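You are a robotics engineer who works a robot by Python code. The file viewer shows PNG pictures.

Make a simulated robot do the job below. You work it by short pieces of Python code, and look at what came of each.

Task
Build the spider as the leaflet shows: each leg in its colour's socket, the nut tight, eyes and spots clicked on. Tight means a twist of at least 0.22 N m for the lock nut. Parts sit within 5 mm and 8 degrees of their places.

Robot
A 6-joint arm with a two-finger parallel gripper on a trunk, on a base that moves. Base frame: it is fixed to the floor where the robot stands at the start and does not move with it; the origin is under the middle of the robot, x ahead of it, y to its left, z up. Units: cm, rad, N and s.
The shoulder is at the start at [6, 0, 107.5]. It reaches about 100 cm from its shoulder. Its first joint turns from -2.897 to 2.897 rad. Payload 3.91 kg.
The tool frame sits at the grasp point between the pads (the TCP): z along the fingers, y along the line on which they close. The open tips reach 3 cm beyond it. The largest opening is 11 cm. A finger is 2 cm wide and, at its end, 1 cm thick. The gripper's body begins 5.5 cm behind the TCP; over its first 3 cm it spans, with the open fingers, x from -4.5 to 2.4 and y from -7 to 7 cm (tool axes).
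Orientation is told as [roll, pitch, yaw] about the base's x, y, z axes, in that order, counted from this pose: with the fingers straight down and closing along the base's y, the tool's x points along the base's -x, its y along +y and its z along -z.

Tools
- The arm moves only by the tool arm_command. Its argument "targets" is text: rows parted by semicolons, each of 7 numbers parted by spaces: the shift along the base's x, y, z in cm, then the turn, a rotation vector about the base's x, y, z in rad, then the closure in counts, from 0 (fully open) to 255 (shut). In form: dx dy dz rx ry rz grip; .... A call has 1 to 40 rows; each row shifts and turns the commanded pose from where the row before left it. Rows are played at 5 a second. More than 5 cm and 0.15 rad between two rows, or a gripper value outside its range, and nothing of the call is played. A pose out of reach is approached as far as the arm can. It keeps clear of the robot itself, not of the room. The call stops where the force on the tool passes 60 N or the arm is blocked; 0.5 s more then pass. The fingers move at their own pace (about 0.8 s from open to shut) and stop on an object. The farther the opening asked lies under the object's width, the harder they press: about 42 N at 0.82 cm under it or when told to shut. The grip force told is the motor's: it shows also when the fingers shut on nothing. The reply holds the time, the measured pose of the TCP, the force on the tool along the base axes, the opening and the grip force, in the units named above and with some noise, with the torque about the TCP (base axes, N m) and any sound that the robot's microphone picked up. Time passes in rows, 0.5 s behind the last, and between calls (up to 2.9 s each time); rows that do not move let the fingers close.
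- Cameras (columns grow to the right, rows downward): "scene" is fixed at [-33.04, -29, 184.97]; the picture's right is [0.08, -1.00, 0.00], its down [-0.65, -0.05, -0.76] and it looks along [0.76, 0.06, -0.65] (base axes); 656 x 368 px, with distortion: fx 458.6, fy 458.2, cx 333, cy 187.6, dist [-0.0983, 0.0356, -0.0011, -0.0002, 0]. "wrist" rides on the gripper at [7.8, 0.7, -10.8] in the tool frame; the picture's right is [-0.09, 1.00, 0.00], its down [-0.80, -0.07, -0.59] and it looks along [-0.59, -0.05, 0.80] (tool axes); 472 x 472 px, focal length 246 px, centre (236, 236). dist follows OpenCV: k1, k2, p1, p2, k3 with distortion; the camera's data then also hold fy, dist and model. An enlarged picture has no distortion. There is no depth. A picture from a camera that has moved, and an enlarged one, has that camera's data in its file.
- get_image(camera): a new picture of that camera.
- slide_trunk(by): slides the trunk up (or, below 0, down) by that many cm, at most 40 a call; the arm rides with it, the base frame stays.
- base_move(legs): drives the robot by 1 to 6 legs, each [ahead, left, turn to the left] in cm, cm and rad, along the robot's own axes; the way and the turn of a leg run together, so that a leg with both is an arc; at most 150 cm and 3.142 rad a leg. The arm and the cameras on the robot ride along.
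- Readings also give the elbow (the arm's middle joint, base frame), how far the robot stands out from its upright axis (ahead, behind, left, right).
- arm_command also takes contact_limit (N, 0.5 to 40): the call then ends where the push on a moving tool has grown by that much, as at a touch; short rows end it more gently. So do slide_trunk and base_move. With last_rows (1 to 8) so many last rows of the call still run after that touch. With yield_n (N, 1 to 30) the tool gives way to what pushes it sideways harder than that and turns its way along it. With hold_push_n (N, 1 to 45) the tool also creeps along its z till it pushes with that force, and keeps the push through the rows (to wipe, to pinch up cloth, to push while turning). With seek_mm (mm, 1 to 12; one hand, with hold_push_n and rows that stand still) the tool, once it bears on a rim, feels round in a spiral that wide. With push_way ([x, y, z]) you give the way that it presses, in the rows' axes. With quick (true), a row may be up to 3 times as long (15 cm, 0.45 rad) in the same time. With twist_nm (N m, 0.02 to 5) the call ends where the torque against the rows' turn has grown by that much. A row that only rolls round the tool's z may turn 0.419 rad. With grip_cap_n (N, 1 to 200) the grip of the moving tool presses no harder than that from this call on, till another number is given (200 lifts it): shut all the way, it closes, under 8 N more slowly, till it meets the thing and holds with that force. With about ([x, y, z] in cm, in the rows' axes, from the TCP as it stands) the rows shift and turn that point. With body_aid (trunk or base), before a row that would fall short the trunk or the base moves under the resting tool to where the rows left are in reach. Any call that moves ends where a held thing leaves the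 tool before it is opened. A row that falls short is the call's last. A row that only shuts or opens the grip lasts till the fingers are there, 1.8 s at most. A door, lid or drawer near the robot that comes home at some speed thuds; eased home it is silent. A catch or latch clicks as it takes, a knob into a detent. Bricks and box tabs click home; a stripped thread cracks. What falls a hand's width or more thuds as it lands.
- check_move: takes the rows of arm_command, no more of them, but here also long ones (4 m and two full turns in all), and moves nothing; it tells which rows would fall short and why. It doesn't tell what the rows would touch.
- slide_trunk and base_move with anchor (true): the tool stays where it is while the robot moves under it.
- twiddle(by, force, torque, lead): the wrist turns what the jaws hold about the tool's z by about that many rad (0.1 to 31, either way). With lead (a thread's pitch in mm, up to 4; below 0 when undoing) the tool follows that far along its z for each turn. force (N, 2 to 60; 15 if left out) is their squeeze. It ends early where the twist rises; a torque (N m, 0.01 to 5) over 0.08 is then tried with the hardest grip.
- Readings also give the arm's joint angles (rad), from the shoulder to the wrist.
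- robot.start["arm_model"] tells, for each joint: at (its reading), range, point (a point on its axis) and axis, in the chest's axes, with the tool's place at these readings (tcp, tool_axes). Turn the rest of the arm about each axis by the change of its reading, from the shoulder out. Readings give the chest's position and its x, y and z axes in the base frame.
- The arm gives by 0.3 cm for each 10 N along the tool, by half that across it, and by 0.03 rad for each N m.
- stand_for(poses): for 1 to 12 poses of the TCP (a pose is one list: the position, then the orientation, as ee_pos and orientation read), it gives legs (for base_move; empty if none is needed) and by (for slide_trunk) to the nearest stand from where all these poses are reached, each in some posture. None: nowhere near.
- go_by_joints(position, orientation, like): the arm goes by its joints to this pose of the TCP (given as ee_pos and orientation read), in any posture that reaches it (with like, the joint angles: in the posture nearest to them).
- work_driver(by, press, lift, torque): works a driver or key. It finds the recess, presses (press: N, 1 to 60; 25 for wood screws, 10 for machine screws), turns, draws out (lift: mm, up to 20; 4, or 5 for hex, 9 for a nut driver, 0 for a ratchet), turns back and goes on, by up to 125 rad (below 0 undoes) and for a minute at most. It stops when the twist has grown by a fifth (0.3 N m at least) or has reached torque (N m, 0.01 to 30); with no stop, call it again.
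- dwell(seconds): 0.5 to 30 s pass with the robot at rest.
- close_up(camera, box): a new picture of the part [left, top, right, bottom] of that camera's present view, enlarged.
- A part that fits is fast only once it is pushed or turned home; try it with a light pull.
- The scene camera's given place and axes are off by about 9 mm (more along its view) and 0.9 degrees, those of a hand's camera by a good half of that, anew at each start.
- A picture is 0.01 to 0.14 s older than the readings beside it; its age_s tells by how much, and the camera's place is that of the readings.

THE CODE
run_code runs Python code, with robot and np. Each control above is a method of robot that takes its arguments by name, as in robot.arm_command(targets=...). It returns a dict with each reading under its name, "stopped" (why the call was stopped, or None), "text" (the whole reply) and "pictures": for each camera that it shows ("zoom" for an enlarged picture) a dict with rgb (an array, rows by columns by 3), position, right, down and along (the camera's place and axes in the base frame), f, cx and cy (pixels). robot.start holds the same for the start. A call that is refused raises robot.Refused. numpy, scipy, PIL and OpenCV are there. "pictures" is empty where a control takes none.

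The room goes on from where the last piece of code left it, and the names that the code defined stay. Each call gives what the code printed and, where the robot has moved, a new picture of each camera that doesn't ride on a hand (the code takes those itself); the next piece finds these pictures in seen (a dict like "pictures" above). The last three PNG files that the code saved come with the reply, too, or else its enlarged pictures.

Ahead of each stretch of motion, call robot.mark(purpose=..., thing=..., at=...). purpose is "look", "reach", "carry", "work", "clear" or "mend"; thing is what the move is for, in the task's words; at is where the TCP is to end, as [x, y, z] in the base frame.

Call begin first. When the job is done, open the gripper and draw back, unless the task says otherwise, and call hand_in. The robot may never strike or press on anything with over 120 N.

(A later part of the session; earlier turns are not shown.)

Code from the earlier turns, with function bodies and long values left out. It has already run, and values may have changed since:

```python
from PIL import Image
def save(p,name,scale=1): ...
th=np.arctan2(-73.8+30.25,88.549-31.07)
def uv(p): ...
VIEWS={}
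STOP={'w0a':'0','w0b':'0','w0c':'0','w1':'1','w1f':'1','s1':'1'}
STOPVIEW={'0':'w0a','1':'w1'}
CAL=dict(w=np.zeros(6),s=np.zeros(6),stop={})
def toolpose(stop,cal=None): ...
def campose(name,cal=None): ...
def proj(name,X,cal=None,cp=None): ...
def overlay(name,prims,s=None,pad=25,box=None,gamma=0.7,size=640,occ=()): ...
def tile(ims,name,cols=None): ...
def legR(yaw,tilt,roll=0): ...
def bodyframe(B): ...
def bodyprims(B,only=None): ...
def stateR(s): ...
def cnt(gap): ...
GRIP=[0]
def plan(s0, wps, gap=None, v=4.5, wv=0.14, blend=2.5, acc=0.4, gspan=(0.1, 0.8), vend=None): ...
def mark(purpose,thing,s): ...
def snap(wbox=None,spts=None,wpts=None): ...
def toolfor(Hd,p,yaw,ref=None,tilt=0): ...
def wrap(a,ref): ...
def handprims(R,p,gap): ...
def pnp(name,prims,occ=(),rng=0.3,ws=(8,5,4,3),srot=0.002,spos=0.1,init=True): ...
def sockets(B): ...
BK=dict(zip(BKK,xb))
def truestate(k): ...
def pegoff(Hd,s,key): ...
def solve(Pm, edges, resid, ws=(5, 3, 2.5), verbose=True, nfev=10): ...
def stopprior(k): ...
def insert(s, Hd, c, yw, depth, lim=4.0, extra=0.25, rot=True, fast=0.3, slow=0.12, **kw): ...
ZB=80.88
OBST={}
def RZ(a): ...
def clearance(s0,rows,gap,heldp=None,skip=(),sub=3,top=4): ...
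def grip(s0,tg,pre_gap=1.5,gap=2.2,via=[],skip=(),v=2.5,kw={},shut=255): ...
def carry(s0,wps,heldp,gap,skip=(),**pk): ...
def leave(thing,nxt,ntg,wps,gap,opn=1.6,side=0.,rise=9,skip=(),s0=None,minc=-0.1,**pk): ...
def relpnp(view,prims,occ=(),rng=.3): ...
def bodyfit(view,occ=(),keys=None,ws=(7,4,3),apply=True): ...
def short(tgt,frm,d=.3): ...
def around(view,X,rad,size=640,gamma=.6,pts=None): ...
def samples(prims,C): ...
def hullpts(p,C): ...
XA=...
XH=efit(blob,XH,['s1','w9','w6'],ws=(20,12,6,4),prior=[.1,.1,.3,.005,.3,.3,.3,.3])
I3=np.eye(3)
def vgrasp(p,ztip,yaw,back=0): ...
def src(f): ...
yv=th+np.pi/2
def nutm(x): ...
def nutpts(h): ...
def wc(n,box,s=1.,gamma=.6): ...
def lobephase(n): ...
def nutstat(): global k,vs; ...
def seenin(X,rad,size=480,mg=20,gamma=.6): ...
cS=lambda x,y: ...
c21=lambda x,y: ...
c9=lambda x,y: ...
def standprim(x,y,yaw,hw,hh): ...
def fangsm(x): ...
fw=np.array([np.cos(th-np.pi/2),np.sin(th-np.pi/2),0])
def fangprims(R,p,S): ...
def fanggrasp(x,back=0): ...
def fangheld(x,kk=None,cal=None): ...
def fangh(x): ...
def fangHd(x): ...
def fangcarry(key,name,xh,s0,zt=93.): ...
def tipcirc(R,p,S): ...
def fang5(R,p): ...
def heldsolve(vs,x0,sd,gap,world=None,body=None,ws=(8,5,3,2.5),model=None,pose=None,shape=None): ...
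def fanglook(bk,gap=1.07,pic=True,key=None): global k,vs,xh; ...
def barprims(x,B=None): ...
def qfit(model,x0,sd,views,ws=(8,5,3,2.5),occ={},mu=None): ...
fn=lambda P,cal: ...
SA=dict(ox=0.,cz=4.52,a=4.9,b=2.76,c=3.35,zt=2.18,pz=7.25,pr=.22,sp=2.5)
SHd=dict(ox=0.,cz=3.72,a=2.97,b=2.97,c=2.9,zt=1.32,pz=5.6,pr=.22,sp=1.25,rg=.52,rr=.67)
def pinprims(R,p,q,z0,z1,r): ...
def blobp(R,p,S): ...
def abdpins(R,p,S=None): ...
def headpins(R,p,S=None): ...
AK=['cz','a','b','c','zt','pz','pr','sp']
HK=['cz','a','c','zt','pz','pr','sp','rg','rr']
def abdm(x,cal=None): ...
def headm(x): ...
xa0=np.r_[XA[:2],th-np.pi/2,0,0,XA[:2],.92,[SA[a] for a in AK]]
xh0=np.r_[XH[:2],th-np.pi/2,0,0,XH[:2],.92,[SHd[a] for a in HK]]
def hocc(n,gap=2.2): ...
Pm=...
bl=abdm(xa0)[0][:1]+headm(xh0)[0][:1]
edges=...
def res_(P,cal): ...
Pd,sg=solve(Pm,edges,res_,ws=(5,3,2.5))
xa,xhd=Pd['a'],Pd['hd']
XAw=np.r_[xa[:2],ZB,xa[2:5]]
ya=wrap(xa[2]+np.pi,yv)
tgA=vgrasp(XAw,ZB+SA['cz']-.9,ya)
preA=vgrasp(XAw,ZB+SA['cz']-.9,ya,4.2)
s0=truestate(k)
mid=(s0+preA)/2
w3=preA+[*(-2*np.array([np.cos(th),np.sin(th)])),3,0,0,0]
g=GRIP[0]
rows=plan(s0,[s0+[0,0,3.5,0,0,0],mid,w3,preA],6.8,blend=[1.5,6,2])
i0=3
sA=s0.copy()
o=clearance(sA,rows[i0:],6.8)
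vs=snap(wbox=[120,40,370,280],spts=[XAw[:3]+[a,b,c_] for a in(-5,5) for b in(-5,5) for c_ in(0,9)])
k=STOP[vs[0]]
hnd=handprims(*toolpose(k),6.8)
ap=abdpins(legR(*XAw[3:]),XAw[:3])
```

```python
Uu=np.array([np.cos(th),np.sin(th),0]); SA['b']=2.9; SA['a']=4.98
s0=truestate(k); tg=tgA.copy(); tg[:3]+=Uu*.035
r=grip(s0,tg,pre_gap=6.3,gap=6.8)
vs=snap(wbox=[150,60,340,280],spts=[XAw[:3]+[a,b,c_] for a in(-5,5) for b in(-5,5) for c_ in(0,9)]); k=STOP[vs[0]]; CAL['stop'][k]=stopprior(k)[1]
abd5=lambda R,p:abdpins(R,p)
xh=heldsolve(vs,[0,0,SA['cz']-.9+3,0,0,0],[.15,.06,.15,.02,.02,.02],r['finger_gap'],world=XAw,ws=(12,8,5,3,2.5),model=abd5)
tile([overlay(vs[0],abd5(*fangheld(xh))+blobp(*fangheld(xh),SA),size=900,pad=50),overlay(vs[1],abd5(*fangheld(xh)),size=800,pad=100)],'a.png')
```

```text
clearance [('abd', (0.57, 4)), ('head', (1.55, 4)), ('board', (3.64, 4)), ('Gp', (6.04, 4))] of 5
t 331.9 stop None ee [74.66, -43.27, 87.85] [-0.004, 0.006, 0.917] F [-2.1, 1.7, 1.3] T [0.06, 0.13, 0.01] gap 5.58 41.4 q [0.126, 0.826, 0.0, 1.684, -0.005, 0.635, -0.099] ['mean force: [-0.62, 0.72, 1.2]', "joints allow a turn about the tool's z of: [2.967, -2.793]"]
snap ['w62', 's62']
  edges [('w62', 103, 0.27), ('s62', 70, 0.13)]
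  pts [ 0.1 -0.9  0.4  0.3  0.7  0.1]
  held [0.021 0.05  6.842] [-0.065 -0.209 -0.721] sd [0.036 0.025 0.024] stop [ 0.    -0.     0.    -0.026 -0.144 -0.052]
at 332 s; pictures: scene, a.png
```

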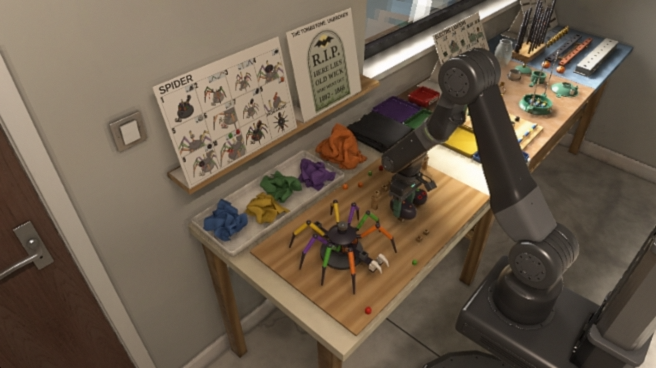

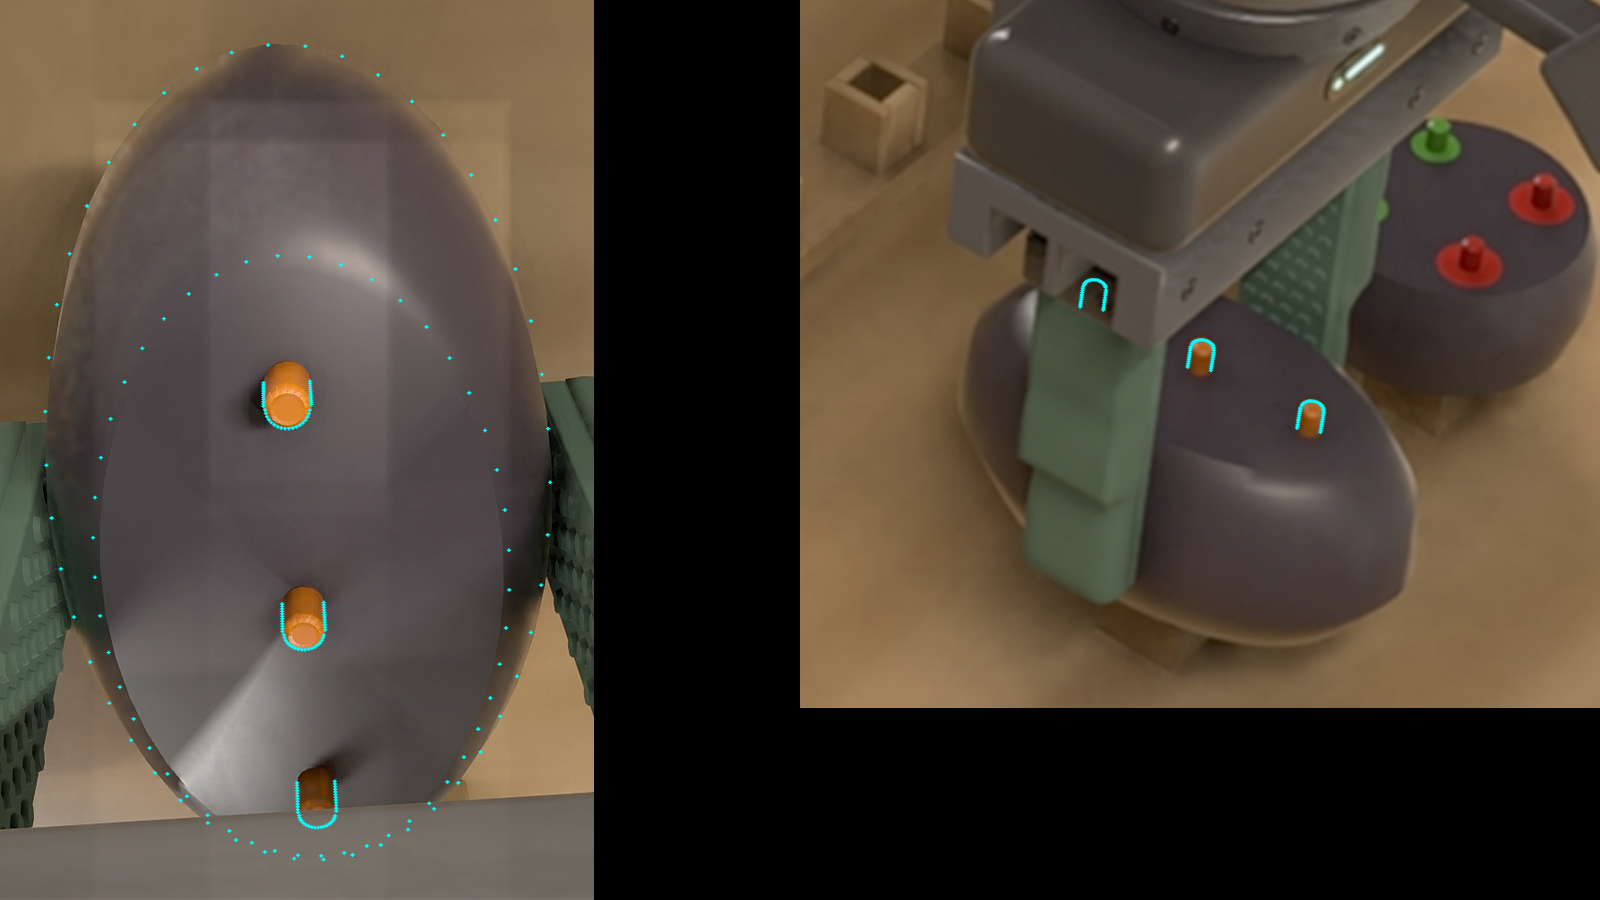

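```python
def blobpts(R,p,S):
    o=[]
    for zz in np.linspace(-.9,S['zt']/S['c'],8):
        k_=np.sqrt(1-zz*zz); o+=[[S['a']*k_*np.cos(a),S['b']*k_*np.sin(a),S['cz']+S['c']*zz] for a in np.linspace(0,2*np.pi,28,endpoint=False)]
    o+=[[a,b,z_] for a in(-.6,.6) for b in(-.6,.6) for z_ in(0,.8,1.6)]
    return np.array(o)@R.T+p
xh0=xh.copy(); Hd=fangHd(xh); keyF='A'; c,yw,_,_=sockets(BK)['A']; s0=truestate(k)
tgt=toolfor(Hd,c+[0,0,.8],yw,ref=yv); hov=short(tgt,s0,.2); print(tgt,np.degrees(tgt[3:]))
hp=blobpts(*Hd,SA); OBST.pop('abd')
w1=s0+[0,0,9,0,0,0]
d=(hov-s0); d[2:]=0; L=np.linalg.norm(d); d/=L
w2=s0+d*L*.35; w2[2]=102.6; w3=hov.copy(); w3[2]=102.6
wps=[w1,w2,w3,hov]; pk=dict(blend=[4,4,3.5],vend=.25,acc=.3)
rows=plan(s0,wps,**pk); o=clearance(s0,rows,5.6,hp,skip=['board'],top=7)
assert o[0][1][0]>.45
mark('carry','abdomen',tgt-[0,0,2.4,0,0,0]); r=carry(s0,wps,hp,5.6,skip=['board'],**pk)
BP3=[np.array([BK['x'],BK['y'],0])+RZ(BK['yaw'])@[a,b,0]+[0,0,z_] for a in(-15,14) for b in(-3,3) for z_ in(85,97)]
vs=snap(wbox=[60,0,420,290],spts=BP3); k=STOP[vs[0]]; CAL['stop'][k]=stopprior(k)[1]
save(VIEWS[vs[0]],'a.png',.7); overlay(vs[1],abd5(*fangheld(xh))+bodyprims(BK,['A','H']),size=1500,pad=60).save('b.png')
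```

```text
[ 64.047 -17.241  94.745   0.936  -0.004  -0.013] [53.62  -0.21  -0.721]
  clearance [('body', (0.8, 12)), ('Yp', (1.07, 12)), ('Ym', (1.28, 12)), ('cap', (1.83, 12)), ('Pp', (1.9, 7)), ('head', (2.24, 0)), ('rack', (3.53, 0))] of 13
  clearance [('body', (0.8, 12)), ('Yp', (1.07, 12)), ('Ym', (1.28, 12)), ('cap', (1.83, 12))] of 13
t 335.5 stop None ee [64.34, -17.2, 94.67] [-0.016, 0.001, 0.934] F [-0.3, 0.0, -0.1] T [0.02, -0.02, -0.01] gap 5.58 41.4 q [-0.307, 0.92, 0.0, 1.176, -0.019, 1.051, 0.323] ["joints allow a turn about the tool's z of: [2.618, -3.316]"]
snap ['w63', 's63']
at 336 s; pictures: scene, a.png, b.png
```

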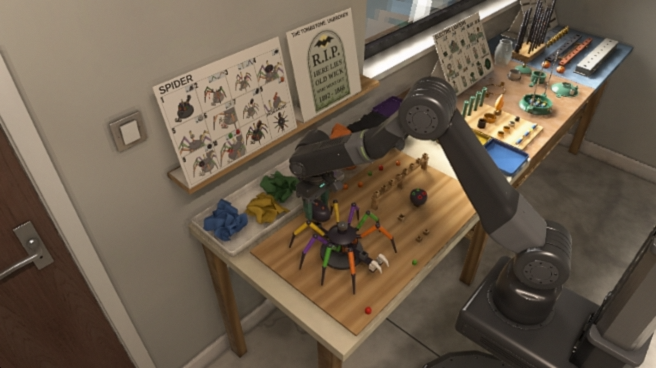

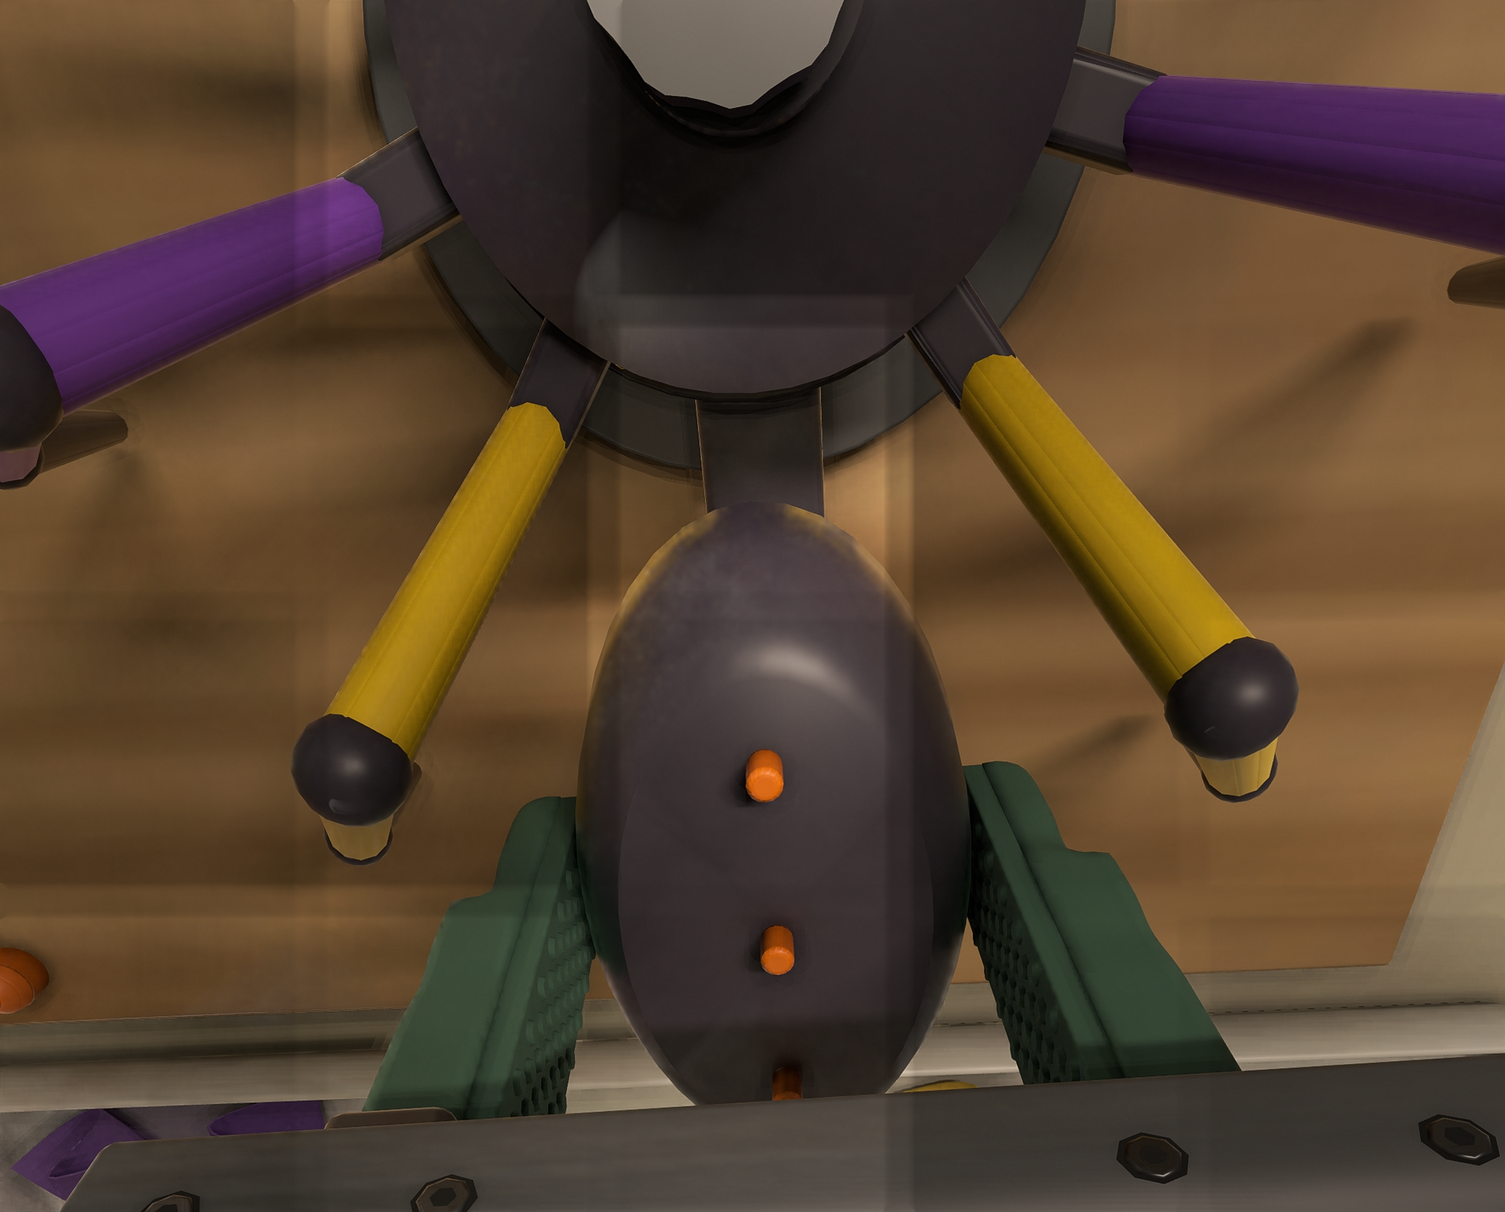

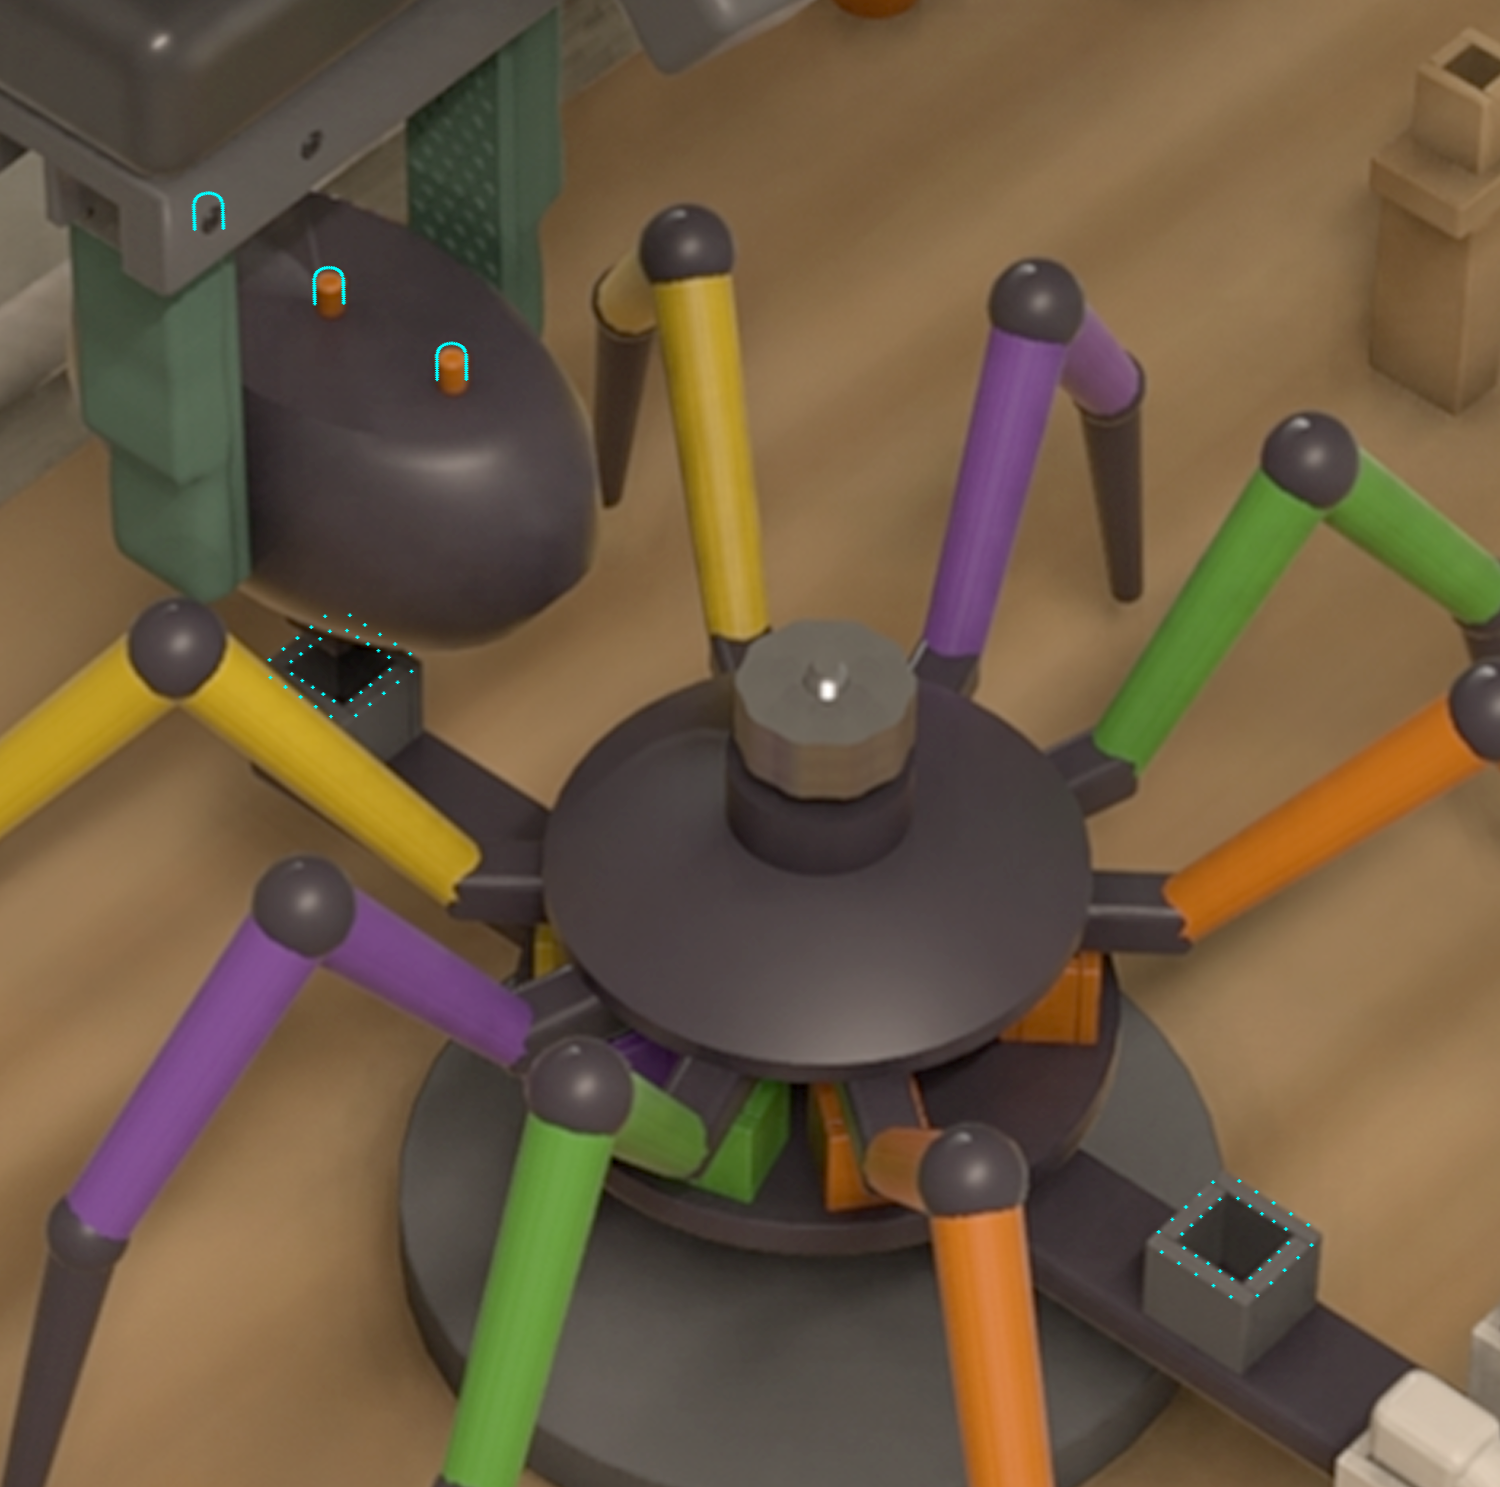

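```python
gap=5.58; hnd=handprims(*toolpose(k),gap)
_=bodyfit(vs[1],keys=['H','A'],occ=hnd+blobp(*fangheld(xh),SA)[:1]+[('box',fangheld(xh)[1]+[0,0,.9],RZ(BK['yaw']),np.array([.62,.62,.9]))],apply=False)
def armprims(x,sg=-1):
    R,c=bodyframe(BK); c=np.array([c[0],c[1],0]); return [('poly',[c+R@[sg*a,s_*x[0],0]+[0,0,x[1]] for a in(b0,b0+.9)],False) for s_ in(-1,1) for b0 in(5.0,5.9,6.7)]
kn0=np.concatenate([OBST[q][3][1] for q in('Yp','Ym')])
knp=lambda x:[('sph',x[0:3],x[6]),('sph',x[3:6],x[6])]
femur=[OBST[q][j] for q in('Yp','Ym') for j in(2,4)]
pegp=lambda R,p,w=.6:[('box',p+R@[0,0,.9],R,np.array([w,w,.9]),.04)]
def abdsolve(vs,xh,kn,usepeg=True):
    k=STOP[vs[0]]; hnd=handprims(*toolpose(k),gap); bl=blobp(*fangheld(xh),SA)[:1]
    Pm={'h':(xh,xh0,np.array([.05,.04,.03,.005,.01,.01])),'stop:'+k:stopprior(k),'kn':(kn,kn,np.r_[[.1]*6,.03]),'arm':(np.array([.9,85.5]),np.array([.9,85.5]),np.array([.1,.05]))}
    fn=lambda P,cal:abd5(*fangheld(P['h'],k,cal))
    ed=[(vs[0],fn,hocc(vs[0],gap),1.),(vs[1],fn,hnd,1.),(vs[0],lambda P,cal:knp(P['kn']),[],.7),(vs[1],lambda P,cal:knp(P['kn']),hnd,.7),(vs[0],lambda P,cal:armprims(P['arm']),bl,1.),
        (vs[0],lambda P,cal:blobp(*fangheld(P['h'],k,cal),SA)[:1],hocc(vs[0],gap),.25),(vs[1],lambda P,cal:blobp(*fangheld(P['h'],k,cal),SA)[:1],hnd,.25)]
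    if usepeg: ed.append((vs[1],lambda P,cal:pegp(*fangheld(P['h'],k,cal)),bl,1.))
    Pd,sg=solve(Pm,ed,lambda P,cal:[0.],ws=(10,6,4,3,2.5)); print(Pd['h'][:3],np.degrees(Pd['h'][3:]),sg['h'],Pd['stop:'+k]-stopprior(k)[1],Pd['arm'],Pd['kn']-kn); return Pd
Pd=abdsolve(vs,xh,np.r_[kn0,.75],usepeg=False); xh=Pd['h']; pegoff(fangHd(xh),truestate(k),'A')
tile([overlay(vs[0],abd5(*fangheld(xh))+knp(Pd['kn'])+armprims(Pd['arm'])+blobp(*fangheld(xh),SA)[:1],size=1000),overlay(vs[1],pegp(*fangheld(xh))+bodyprims(BK,['A']),size=900,gamma=.45)],'a.png')
around(vs[1],sockets(BK)['A'][0]+[0,0,.5],1.6,size=900,gamma=.4).save('b.png')
```

```text
fit {'s63': (56, 0.23)}
  body shift s63 [-0.055  0.052] 0.5521021628863397
  edges [('w63', 84, 0.23), ('s63', 72, 0.23), ('w63', 38, 0.4), ('s63', 44, 0.45), ('w63', 19, 0.17), ('w63', 32, 0.96), ('s63', 23, 1.26)]
  pts [0.]
[0.025 0.057 6.845] [-0.089 -0.14  -0.805] [0.025 0.026 0.016 0.001 0.003 0.004] [ 0.    -0.    -0.    -0.022 -0.019 -0.079] [ 1.092 85.503] [ 0.008 -0.04  -0.023 -0.072 -0.047  0.093  0.006]
  peg in socket frame [-0.207  0.165  0.669] angles zyx [-0.196  0.152  0.166]
s63 org [137, 224] s 14.0625
at 336 s; pictures: a.png, b.png
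```

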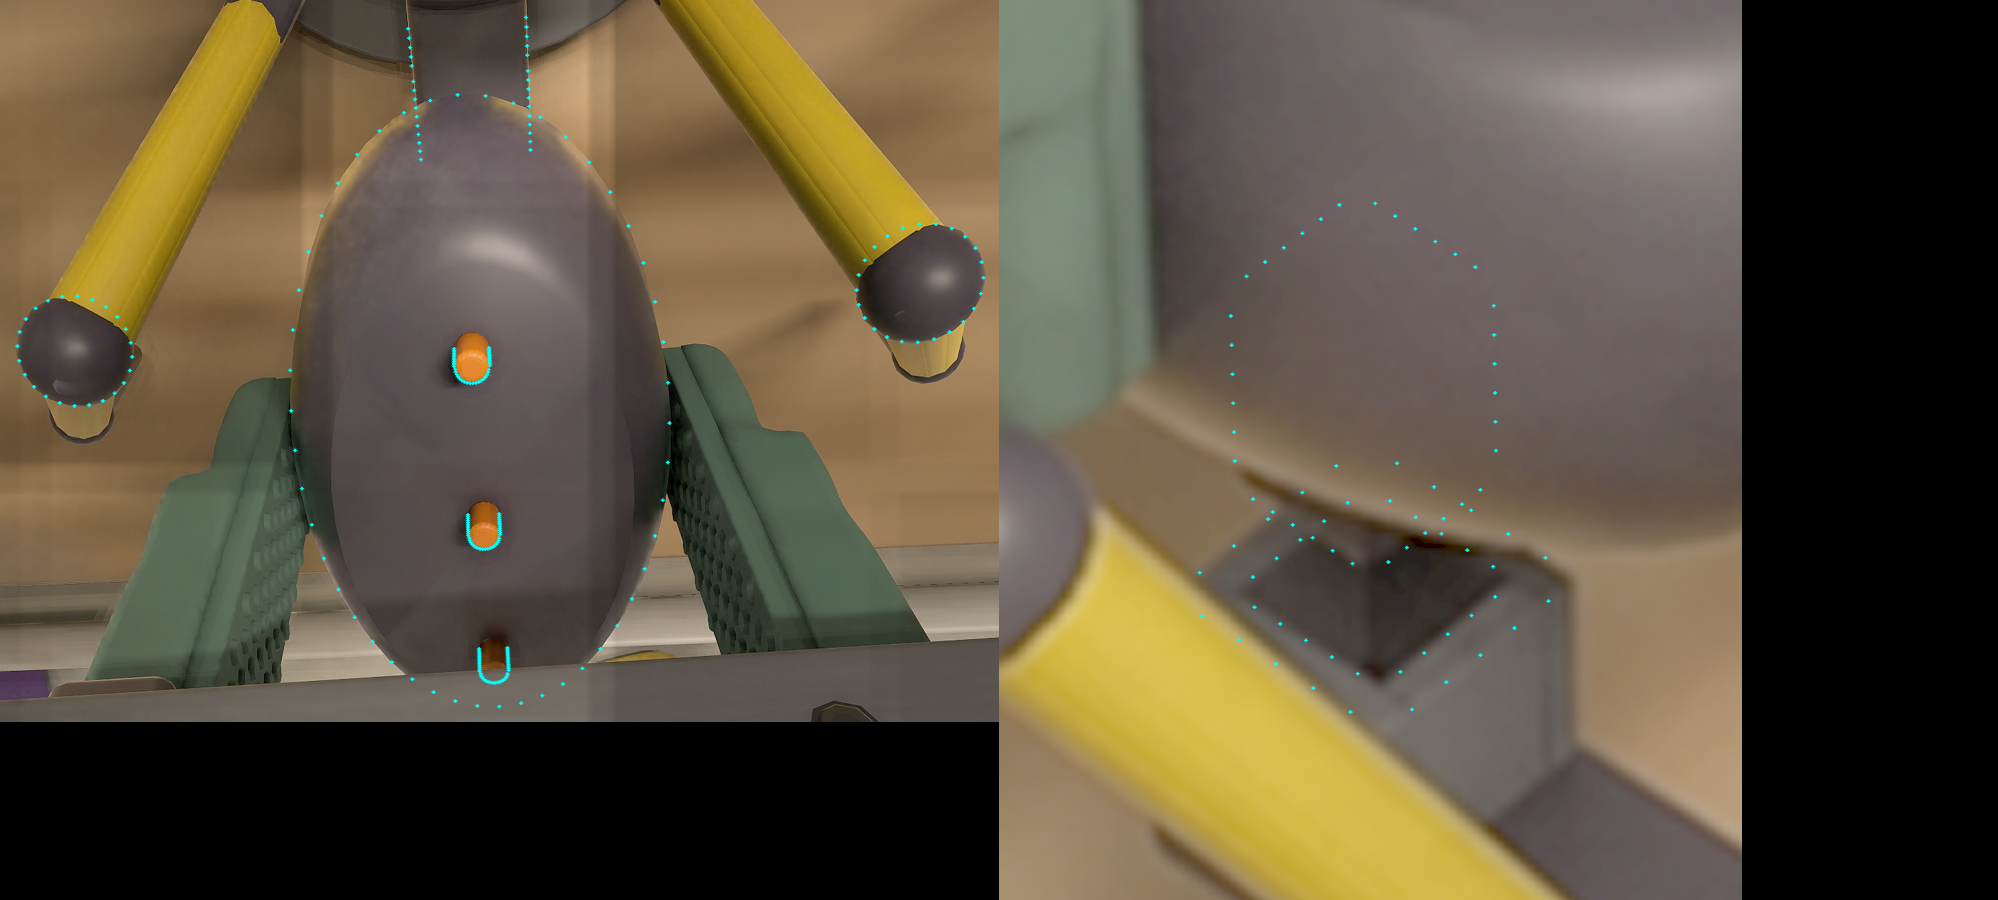

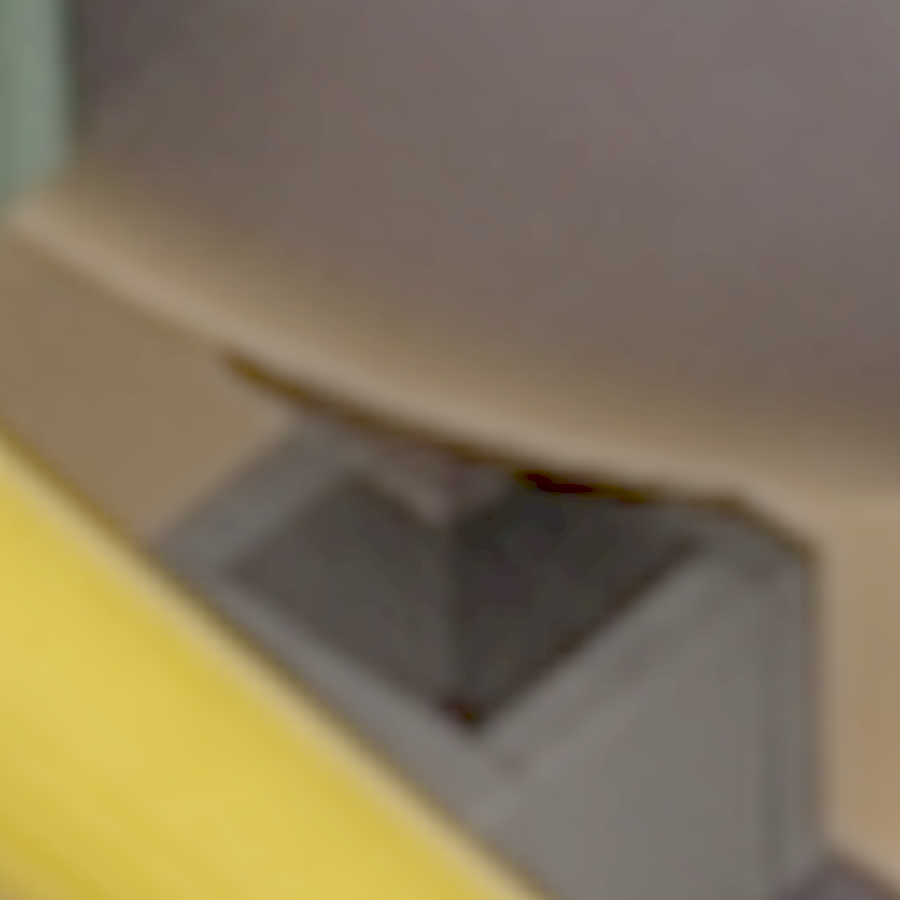

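```python
KN=Pd['kn'].copy(); c,yw,_,_=sockets(BK)['A']; s=truestate(k); Rs=RZ(yw)
r=insert(s,fangHd(xh),c+Rs@[0,.03,0],yw,1.6,lim=6,rot=False)
vs=snap(wbox=[100,40,400,290],spts=BP3); k=STOP[vs[0]]; CAL['stop'][k]=stopprior(k)[1]
Pd=abdsolve(vs,xh,KN,usepeg=False); xh=Pd['h']; pegoff(fangHd(xh),truestate(k),'A')
tile([overlay(vs[0],abd5(*fangheld(xh))+knp(Pd['kn'])+armprims(Pd['arm'])+blobp(*fangheld(xh),SA)[:1],size=950),overlay(vs[1],abd5(*fangheld(xh))+bodyprims(BK,['A','H']),size=950,gamma=.6)],'a.png')
```

```text
insert d [-0.232 -0.086  0.   ] rot [0. 0. 0.] h 0.67 rows 17
t 339.5 stop None ee [64.17, -17.3, 92.36] [-0.015, 0.003, 0.934] F [-0.9, 0.2, 4.5] T [0.03, 0.09, -0.02] gap 5.58 41.7 q [-0.309, 0.951, 0.0, 1.192, -0.017, 1.004, 0.325] ['mean force: [-0.75, 0.03, 4.46]', "joints allow a turn about the tool's z of: [2.618, -3.316]"]
  went 2.2824556043464668 of 2.2689526072389925
snap ['w64', 's64']
  edges [('w64', 84, 0.23), ('s64', 72, 0.24), ('w64', 37, 0.57), ('s64', 45, 0.65), ('w64', 11, 0.16), ('w64', 30, 0.99), ('s64', 22, 1.48)]
  pts [0.]
[0.032 0.061 6.84 ] [-0.102 -0.157 -0.837] [0.025 0.027 0.016 0.001 0.003 0.004] [ 0.     0.    -0.    -0.131 -0.    -0.034] [ 1.097 85.504] [ 0.008 -0.009 -0.003  0.01  -0.001  0.002 -0.003]
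  peg in socket frame [ 0.043  0.032 -1.642] angles zyx [-0.225  0.068  0.05 ]
at 340 s; pictures: scene, a.png
```

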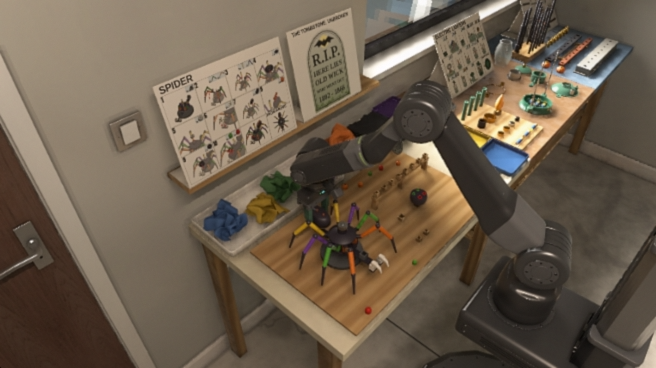

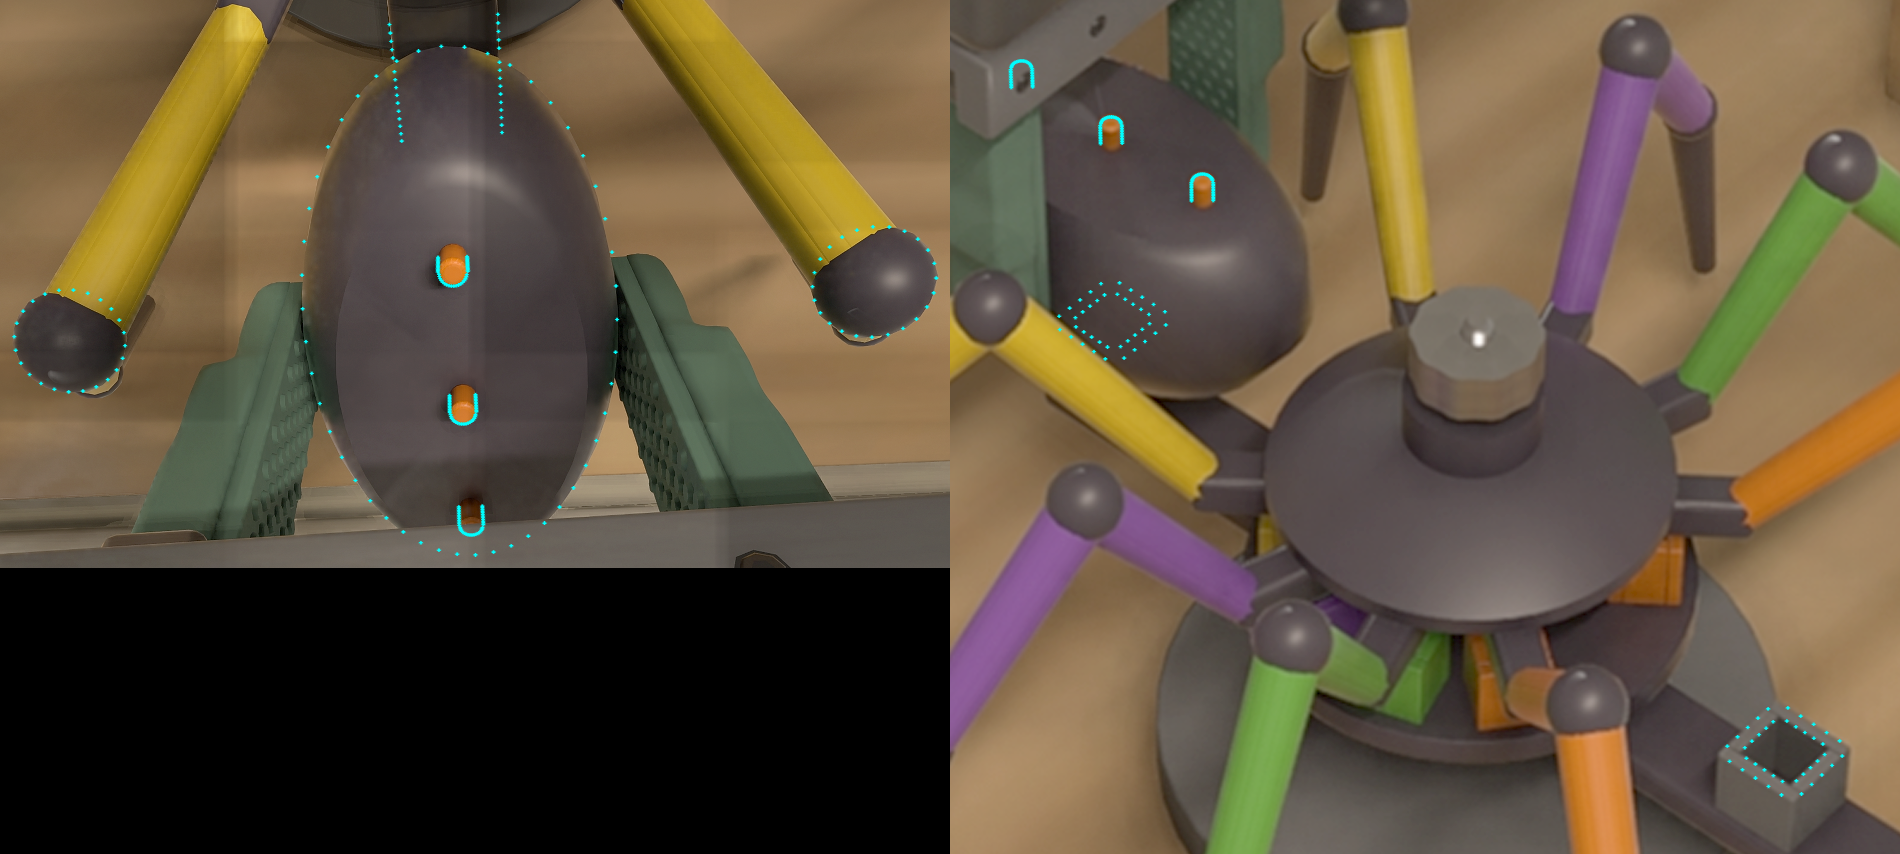

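```python
ABD=np.r_[fangheld(xh)[1],BK['yaw'],0,0]
SM=dict(o1=(88.2,-25.1),o2=(89.8,-30.2),o3=(103.1,-43.7),g1=(96.2,-33.5),g2=(56.0,-47.3),r1=(99.8,-37.4),r2=(38.36,-33.52))
def inview(n,X,mg=25):
    R_,p_=campose(n); d=(X-p_)@R_[:,2]; q=proj(n,X); Hh,W=VIEWS[n]['rgb'].shape[:2]; return d>1 and mg<q[0]<W-mg and mg<q[1]<Hh-mg and (n[0]=='s' or d<45)
import io,contextlib
def quiet(f,*a,**k):
    with contextlib.redirect_stdout(io.StringIO()): return f(*a,**k)
from PIL import ImageDraw
def lab_(im,t): ImageDraw.Draw(im).text((3,3),t,fill=(0,255,255)); return im
ims=[]
for nm,xy_ in SM.items():
    X=np.r_[xy_,81.6]; ns=[n for n in VIEWS if n[0] in 'ws' and (n[0]=='s' or n in STOP and STOP[n] in STOPVIEW) and n not in('w1r','w0a','w0b','w0c','w1f') and inview(n,X)]
    print(nm,ns); ns=[n for n in ns if n[0]=='s'][-3:]+[n for n in ns if n[0]=='w'][-7:]
    row=[lab_(quiet(around,n,X,2,size=190,pts=[X]),nm+' '+n) for n in ns]; ims+=row+[Image.new('RGB',(190,190))]*(10-len(row))
tile(ims,'a.png',10)
```

```text
o1 ['s1', 'sR', 's6', 'w9', 's9', 's10', 'w14', 's14', 'w18', 's19', 's25', 's29', 's30', 's31', 's32', 'w37', 'sAll', 's63', 's64']
o2 ['s1', 'sR', 'sP', 's6', 'w9', 's9', 'w10', 's10', 'w14', 's14', 'w15', 'w16', 'w17', 'w18', 's19', 's25', 's29', 's30', 's32', 'w37', 'sAll', 'sAb', 's61', 's62', 's63', 's64']
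o3 ['s1', 'sR', 'sC', 'sP', 's6', 's9', 's10', 'w14', 's14', 'w18', 'w21', 's21', 's29', 's32', 'sN', 'w37', 's37', 'w38', 's38', 's39']
g1 ['s1', 'sR', 'sP', 's6', 'w9', 's9', 's10', 'w14', 's14', 'w18', 'w21', 's29', 's32', 'sN', 'w37', 's37', 'w38', 's38']
g2 ['w1', 's1', 'sF', 'sE', 'w6', 's6', 'w9', 'w11', 'w12', 'w13', 'w15', 'w16', 'w17', 'w21', 'w30', 's32', 'w43', 'sFg', 'w53']
r1 ['s1', 'sR', 'sP', 's6', 'w9', 's9', 's10', 'w14', 's14', 'w18', 'w21', 's29', 's32', 'sN', 'w37', 's37', 'w38', 's38', 's39']
r2 ['w1', 's1', 'sE', 'w7', 'w8', 'w11', 'w34', 'w35', 'w36', 'w40', 'w41', 'w42', 'w45']
at 340 s; pictures: a.png
```

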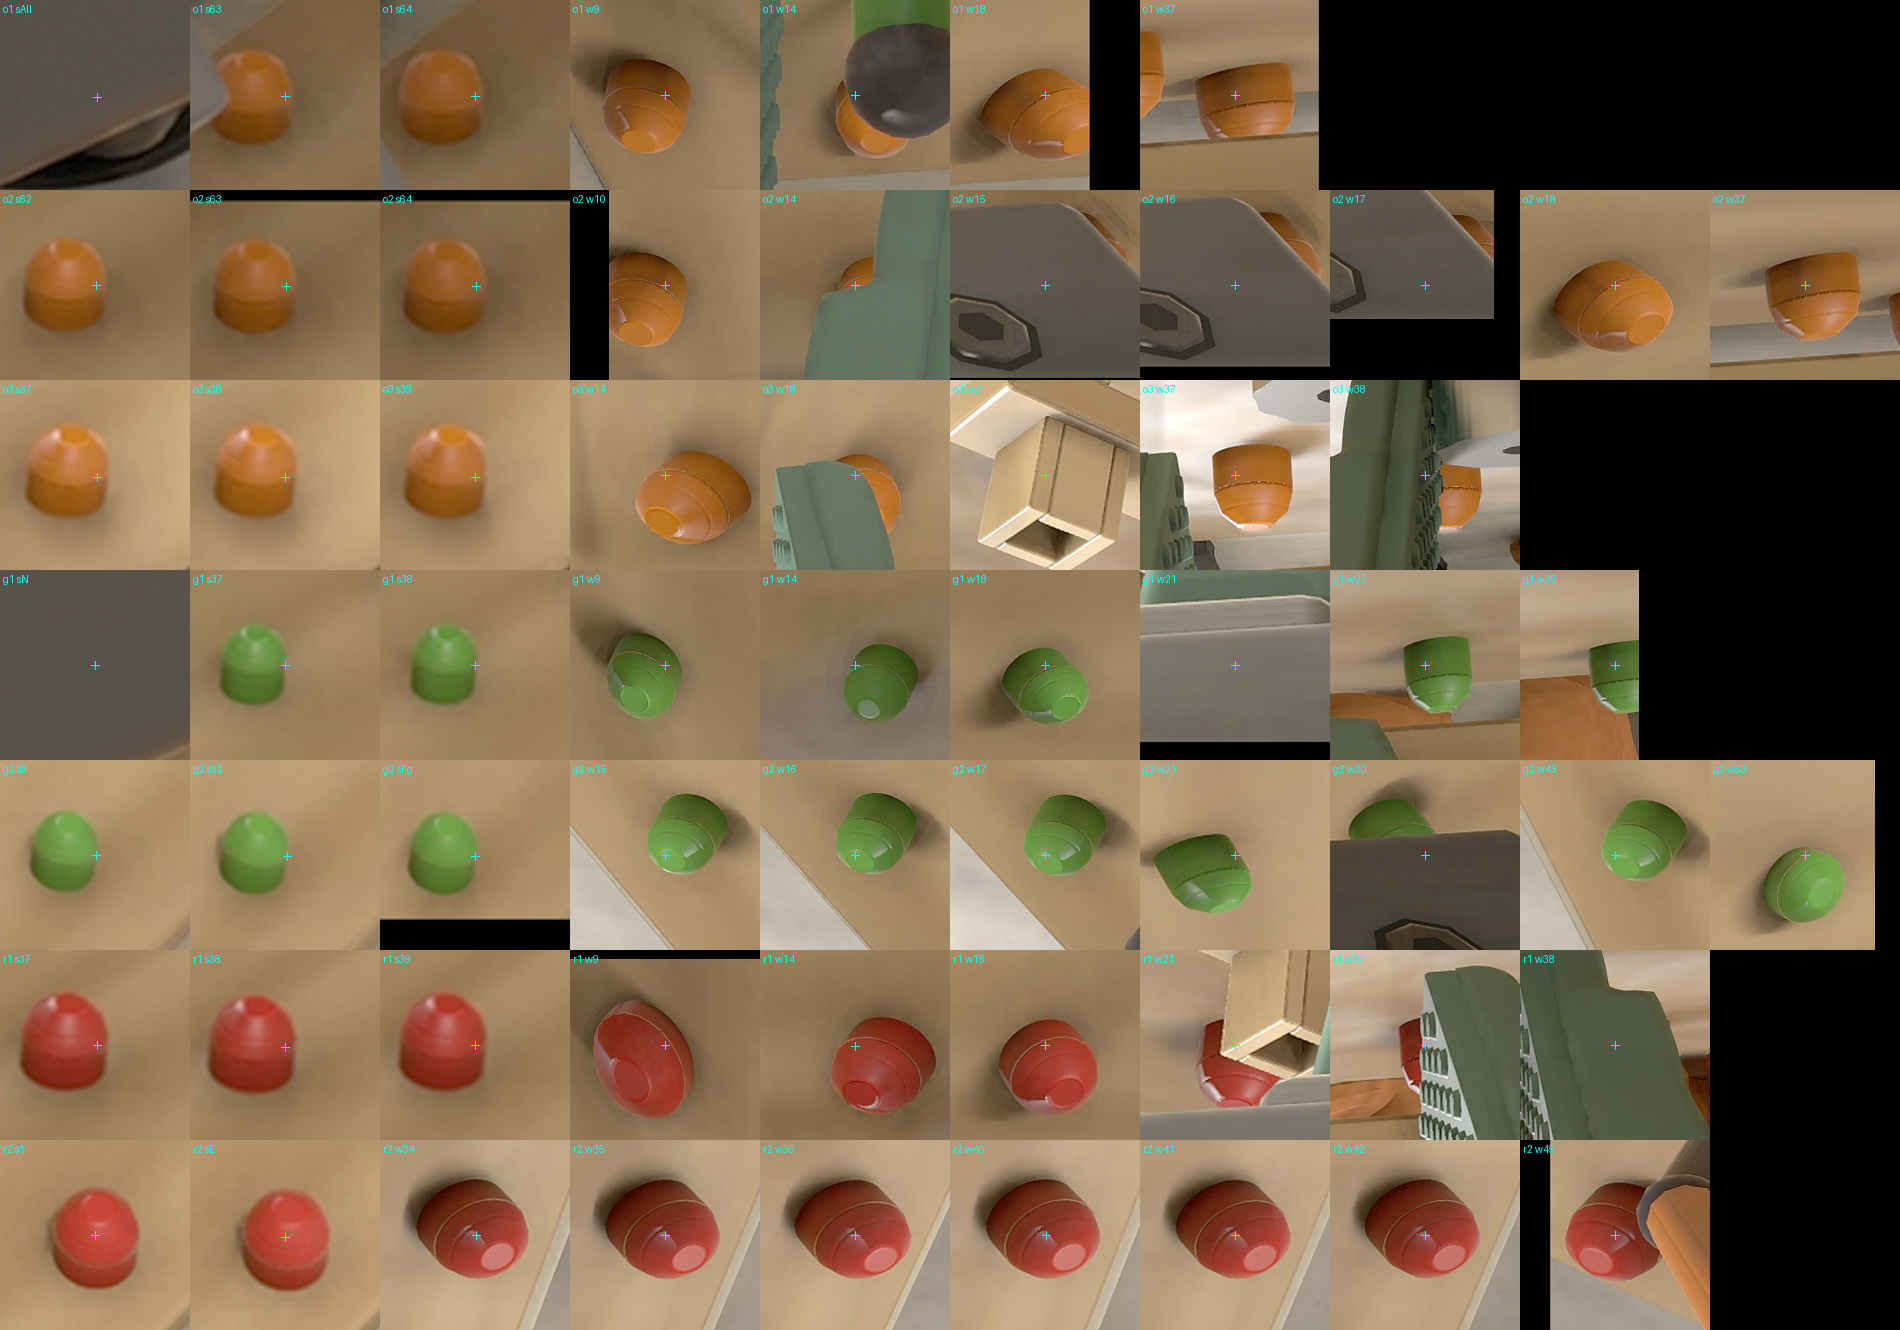

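```python
_s1=samples; _h1=hullpts
def samples(prims,C):
    out=[]
    for i,p in enumerate(prims):
        if p[0]=='lathe':
            _,c,R,prof=p; prof=np.array(prof); Cl=R.T@(C-c); m=np.array([0,0,prof[-1,1]/2]); d=(Cl-m)/np.linalg.norm(Cl-m); e1=np.cross([0,0,1.],d); e1/=np.linalg.norm(e1); e2=np.cross(d,e1)
            an=(np.arange(56)+.5)*2*np.pi/56; n0=np.outer(np.cos(an),e1)+np.outer(np.sin(an),e2); t=np.zeros(56)
            for _ in range(4):
                n=n0+t[:,None]*d; nh=np.linalg.norm(n[:,:2],axis=1); j=(nh[:,None]*prof[None,:,0]+n[:,2:]*prof[None,:,1]).argmax(1)
                X=np.c_[n[:,:2]/nh[:,None]*prof[j,:1],prof[j,1]]; t=np.sum(n0*(X-Cl),1)/((Cl-X)@d)
            T=np.c_[-n[:,1],n[:,0],np.zeros(56)]/nh[:,None]
            out.append((X@R.T+c,T@R.T,np.ones(56,bool),np.full(56,i)))
        else:
            X,T,M,I=_s1([p],C); out.append((X,T,M,I+i))
    return tuple(np.concatenate(a) for a in zip(*out))
def hullpts(p,C):
    if p[0]=='lathe':
        an=np.linspace(0,2*np.pi,16,endpoint=False); return np.array([[r_*np.cos(a),r_*np.sin(a),z_] for r_,z_ in p[3] for a in an])@p[2].T+p[1]
    return _h1(p,C)
def domeprof(S): return [(S[0],0),(S[0],S[1]),(S[2],S[3]),(S[4],S[5]),(S[6],S[7])]
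DS={'o':np.array([.85,.92,.80,1.2,.62,1.52,.33,1.78]),'r':np.array([.9,.92,.85,1.2,.65,1.55,.35,1.8]),'g':np.array([.68,.92,.64,1.15,.48,1.42,.26,1.62])}
def dome(R,p,S): return [('lathe',p,R,domeprof(S))]
def dometop(R,p,S): return [('circ',p+R[:,2]*S[7],R,S[6])]
SV=dict(o1=['s64','w9','w18'],o2=['s62','w10','w18','w37'],o3=['s37','w14','w37'],g1=['s37','w9','w14','w18','w37'],g2=['sFg','w15','w43','w53','w21'],r1=['s37','w9','w14','w18'],r2=['s1','w34','w36','w42'])
SM0=dict(o1=(88.0,-24.35),o2=(89.6,-29.5),o3=(102.9,-43.05),g1=(96.0,-32.8),g2=(55.75,-46.6),r1=(99.6,-36.7),r2=(38.36,-33.52))
SP={}
for nm in SM0:
    SP[nm]=quiet(qfit,lambda x:dome(I3,np.r_[x,ZB],DS[nm[0]]),SM0[nm],[.4,.4],SV[nm],ws=(18,12,8))
for col in 'org':
    nms=[n for n in SM0 if n[0]==col]; x0=np.r_[DS[col],np.concatenate([SP[n] for n in nms])]
    Pm={'x':(x0,x0,np.r_[[.1]*8,[.3]*(2*len(nms))])}; ed=[]
    for i,nm in enumerate(nms):
        for n in SV[nm]:
            ed.append((n,lambda P,cal,i=i:dome(I3,np.r_[P['x'][8+2*i:10+2*i],ZB],P['x'][:8]),(),1.))
            if n[0]=='w':
                ed.append((n,lambda P,cal,i=i:dometop(I3,np.r_[P['x'][8+2*i:10+2*i],ZB],P['x'][:8]),(),.7)); Pm['stop:'+STOP[n]]=stopprior(STOP[n])
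    Pd,sg=quiet(solve,Pm,ed,lambda P,cal:[0.],ws=(6,4,3,2.5)); DS[col]=Pd['x'][:8]; print(col,DS[col])
    for i,nm in enumerate(nms): SP[nm]=Pd['x'][8+2*i:10+2*i]; print(nm,SP[nm],uv(SP[nm]))
ims=[]
for nm in SP:
    row=[lab_(overlay(n,dome(I3,np.r_[SP[nm],ZB],DS[nm[0]])+dometop(I3,np.r_[SP[nm],ZB],DS[nm[0]]),size=270,pad=12),nm+n) for n in SV[nm]]; ims+=row
tile(ims,'a.png',7)
```

```text
o [0.839 0.824 0.719 1.233 0.523 1.415 0.339 1.577]
o1 [ 88.245 -24.386] [42.03  39.203]
o2 [ 89.898 -29.533] [46.456 36.098]
o3 [103.392 -43.096] [65.403 33.437]
r [0.892 0.812 0.76  1.259 0.557 1.452 0.355 1.642]
r1 [ 99.966 -36.709] [58.814 36.458]
r2 [ 38.404 -33.541] [7.833 1.806]
g [0.673 0.805 0.568 1.152 0.386 1.321 0.269 1.418]
g1 [ 96.359 -32.83 ] [53.597 37.372]
g2 [ 56.19  -46.662] [29.933  2.088]
at 340 s; pictures: a.png
```

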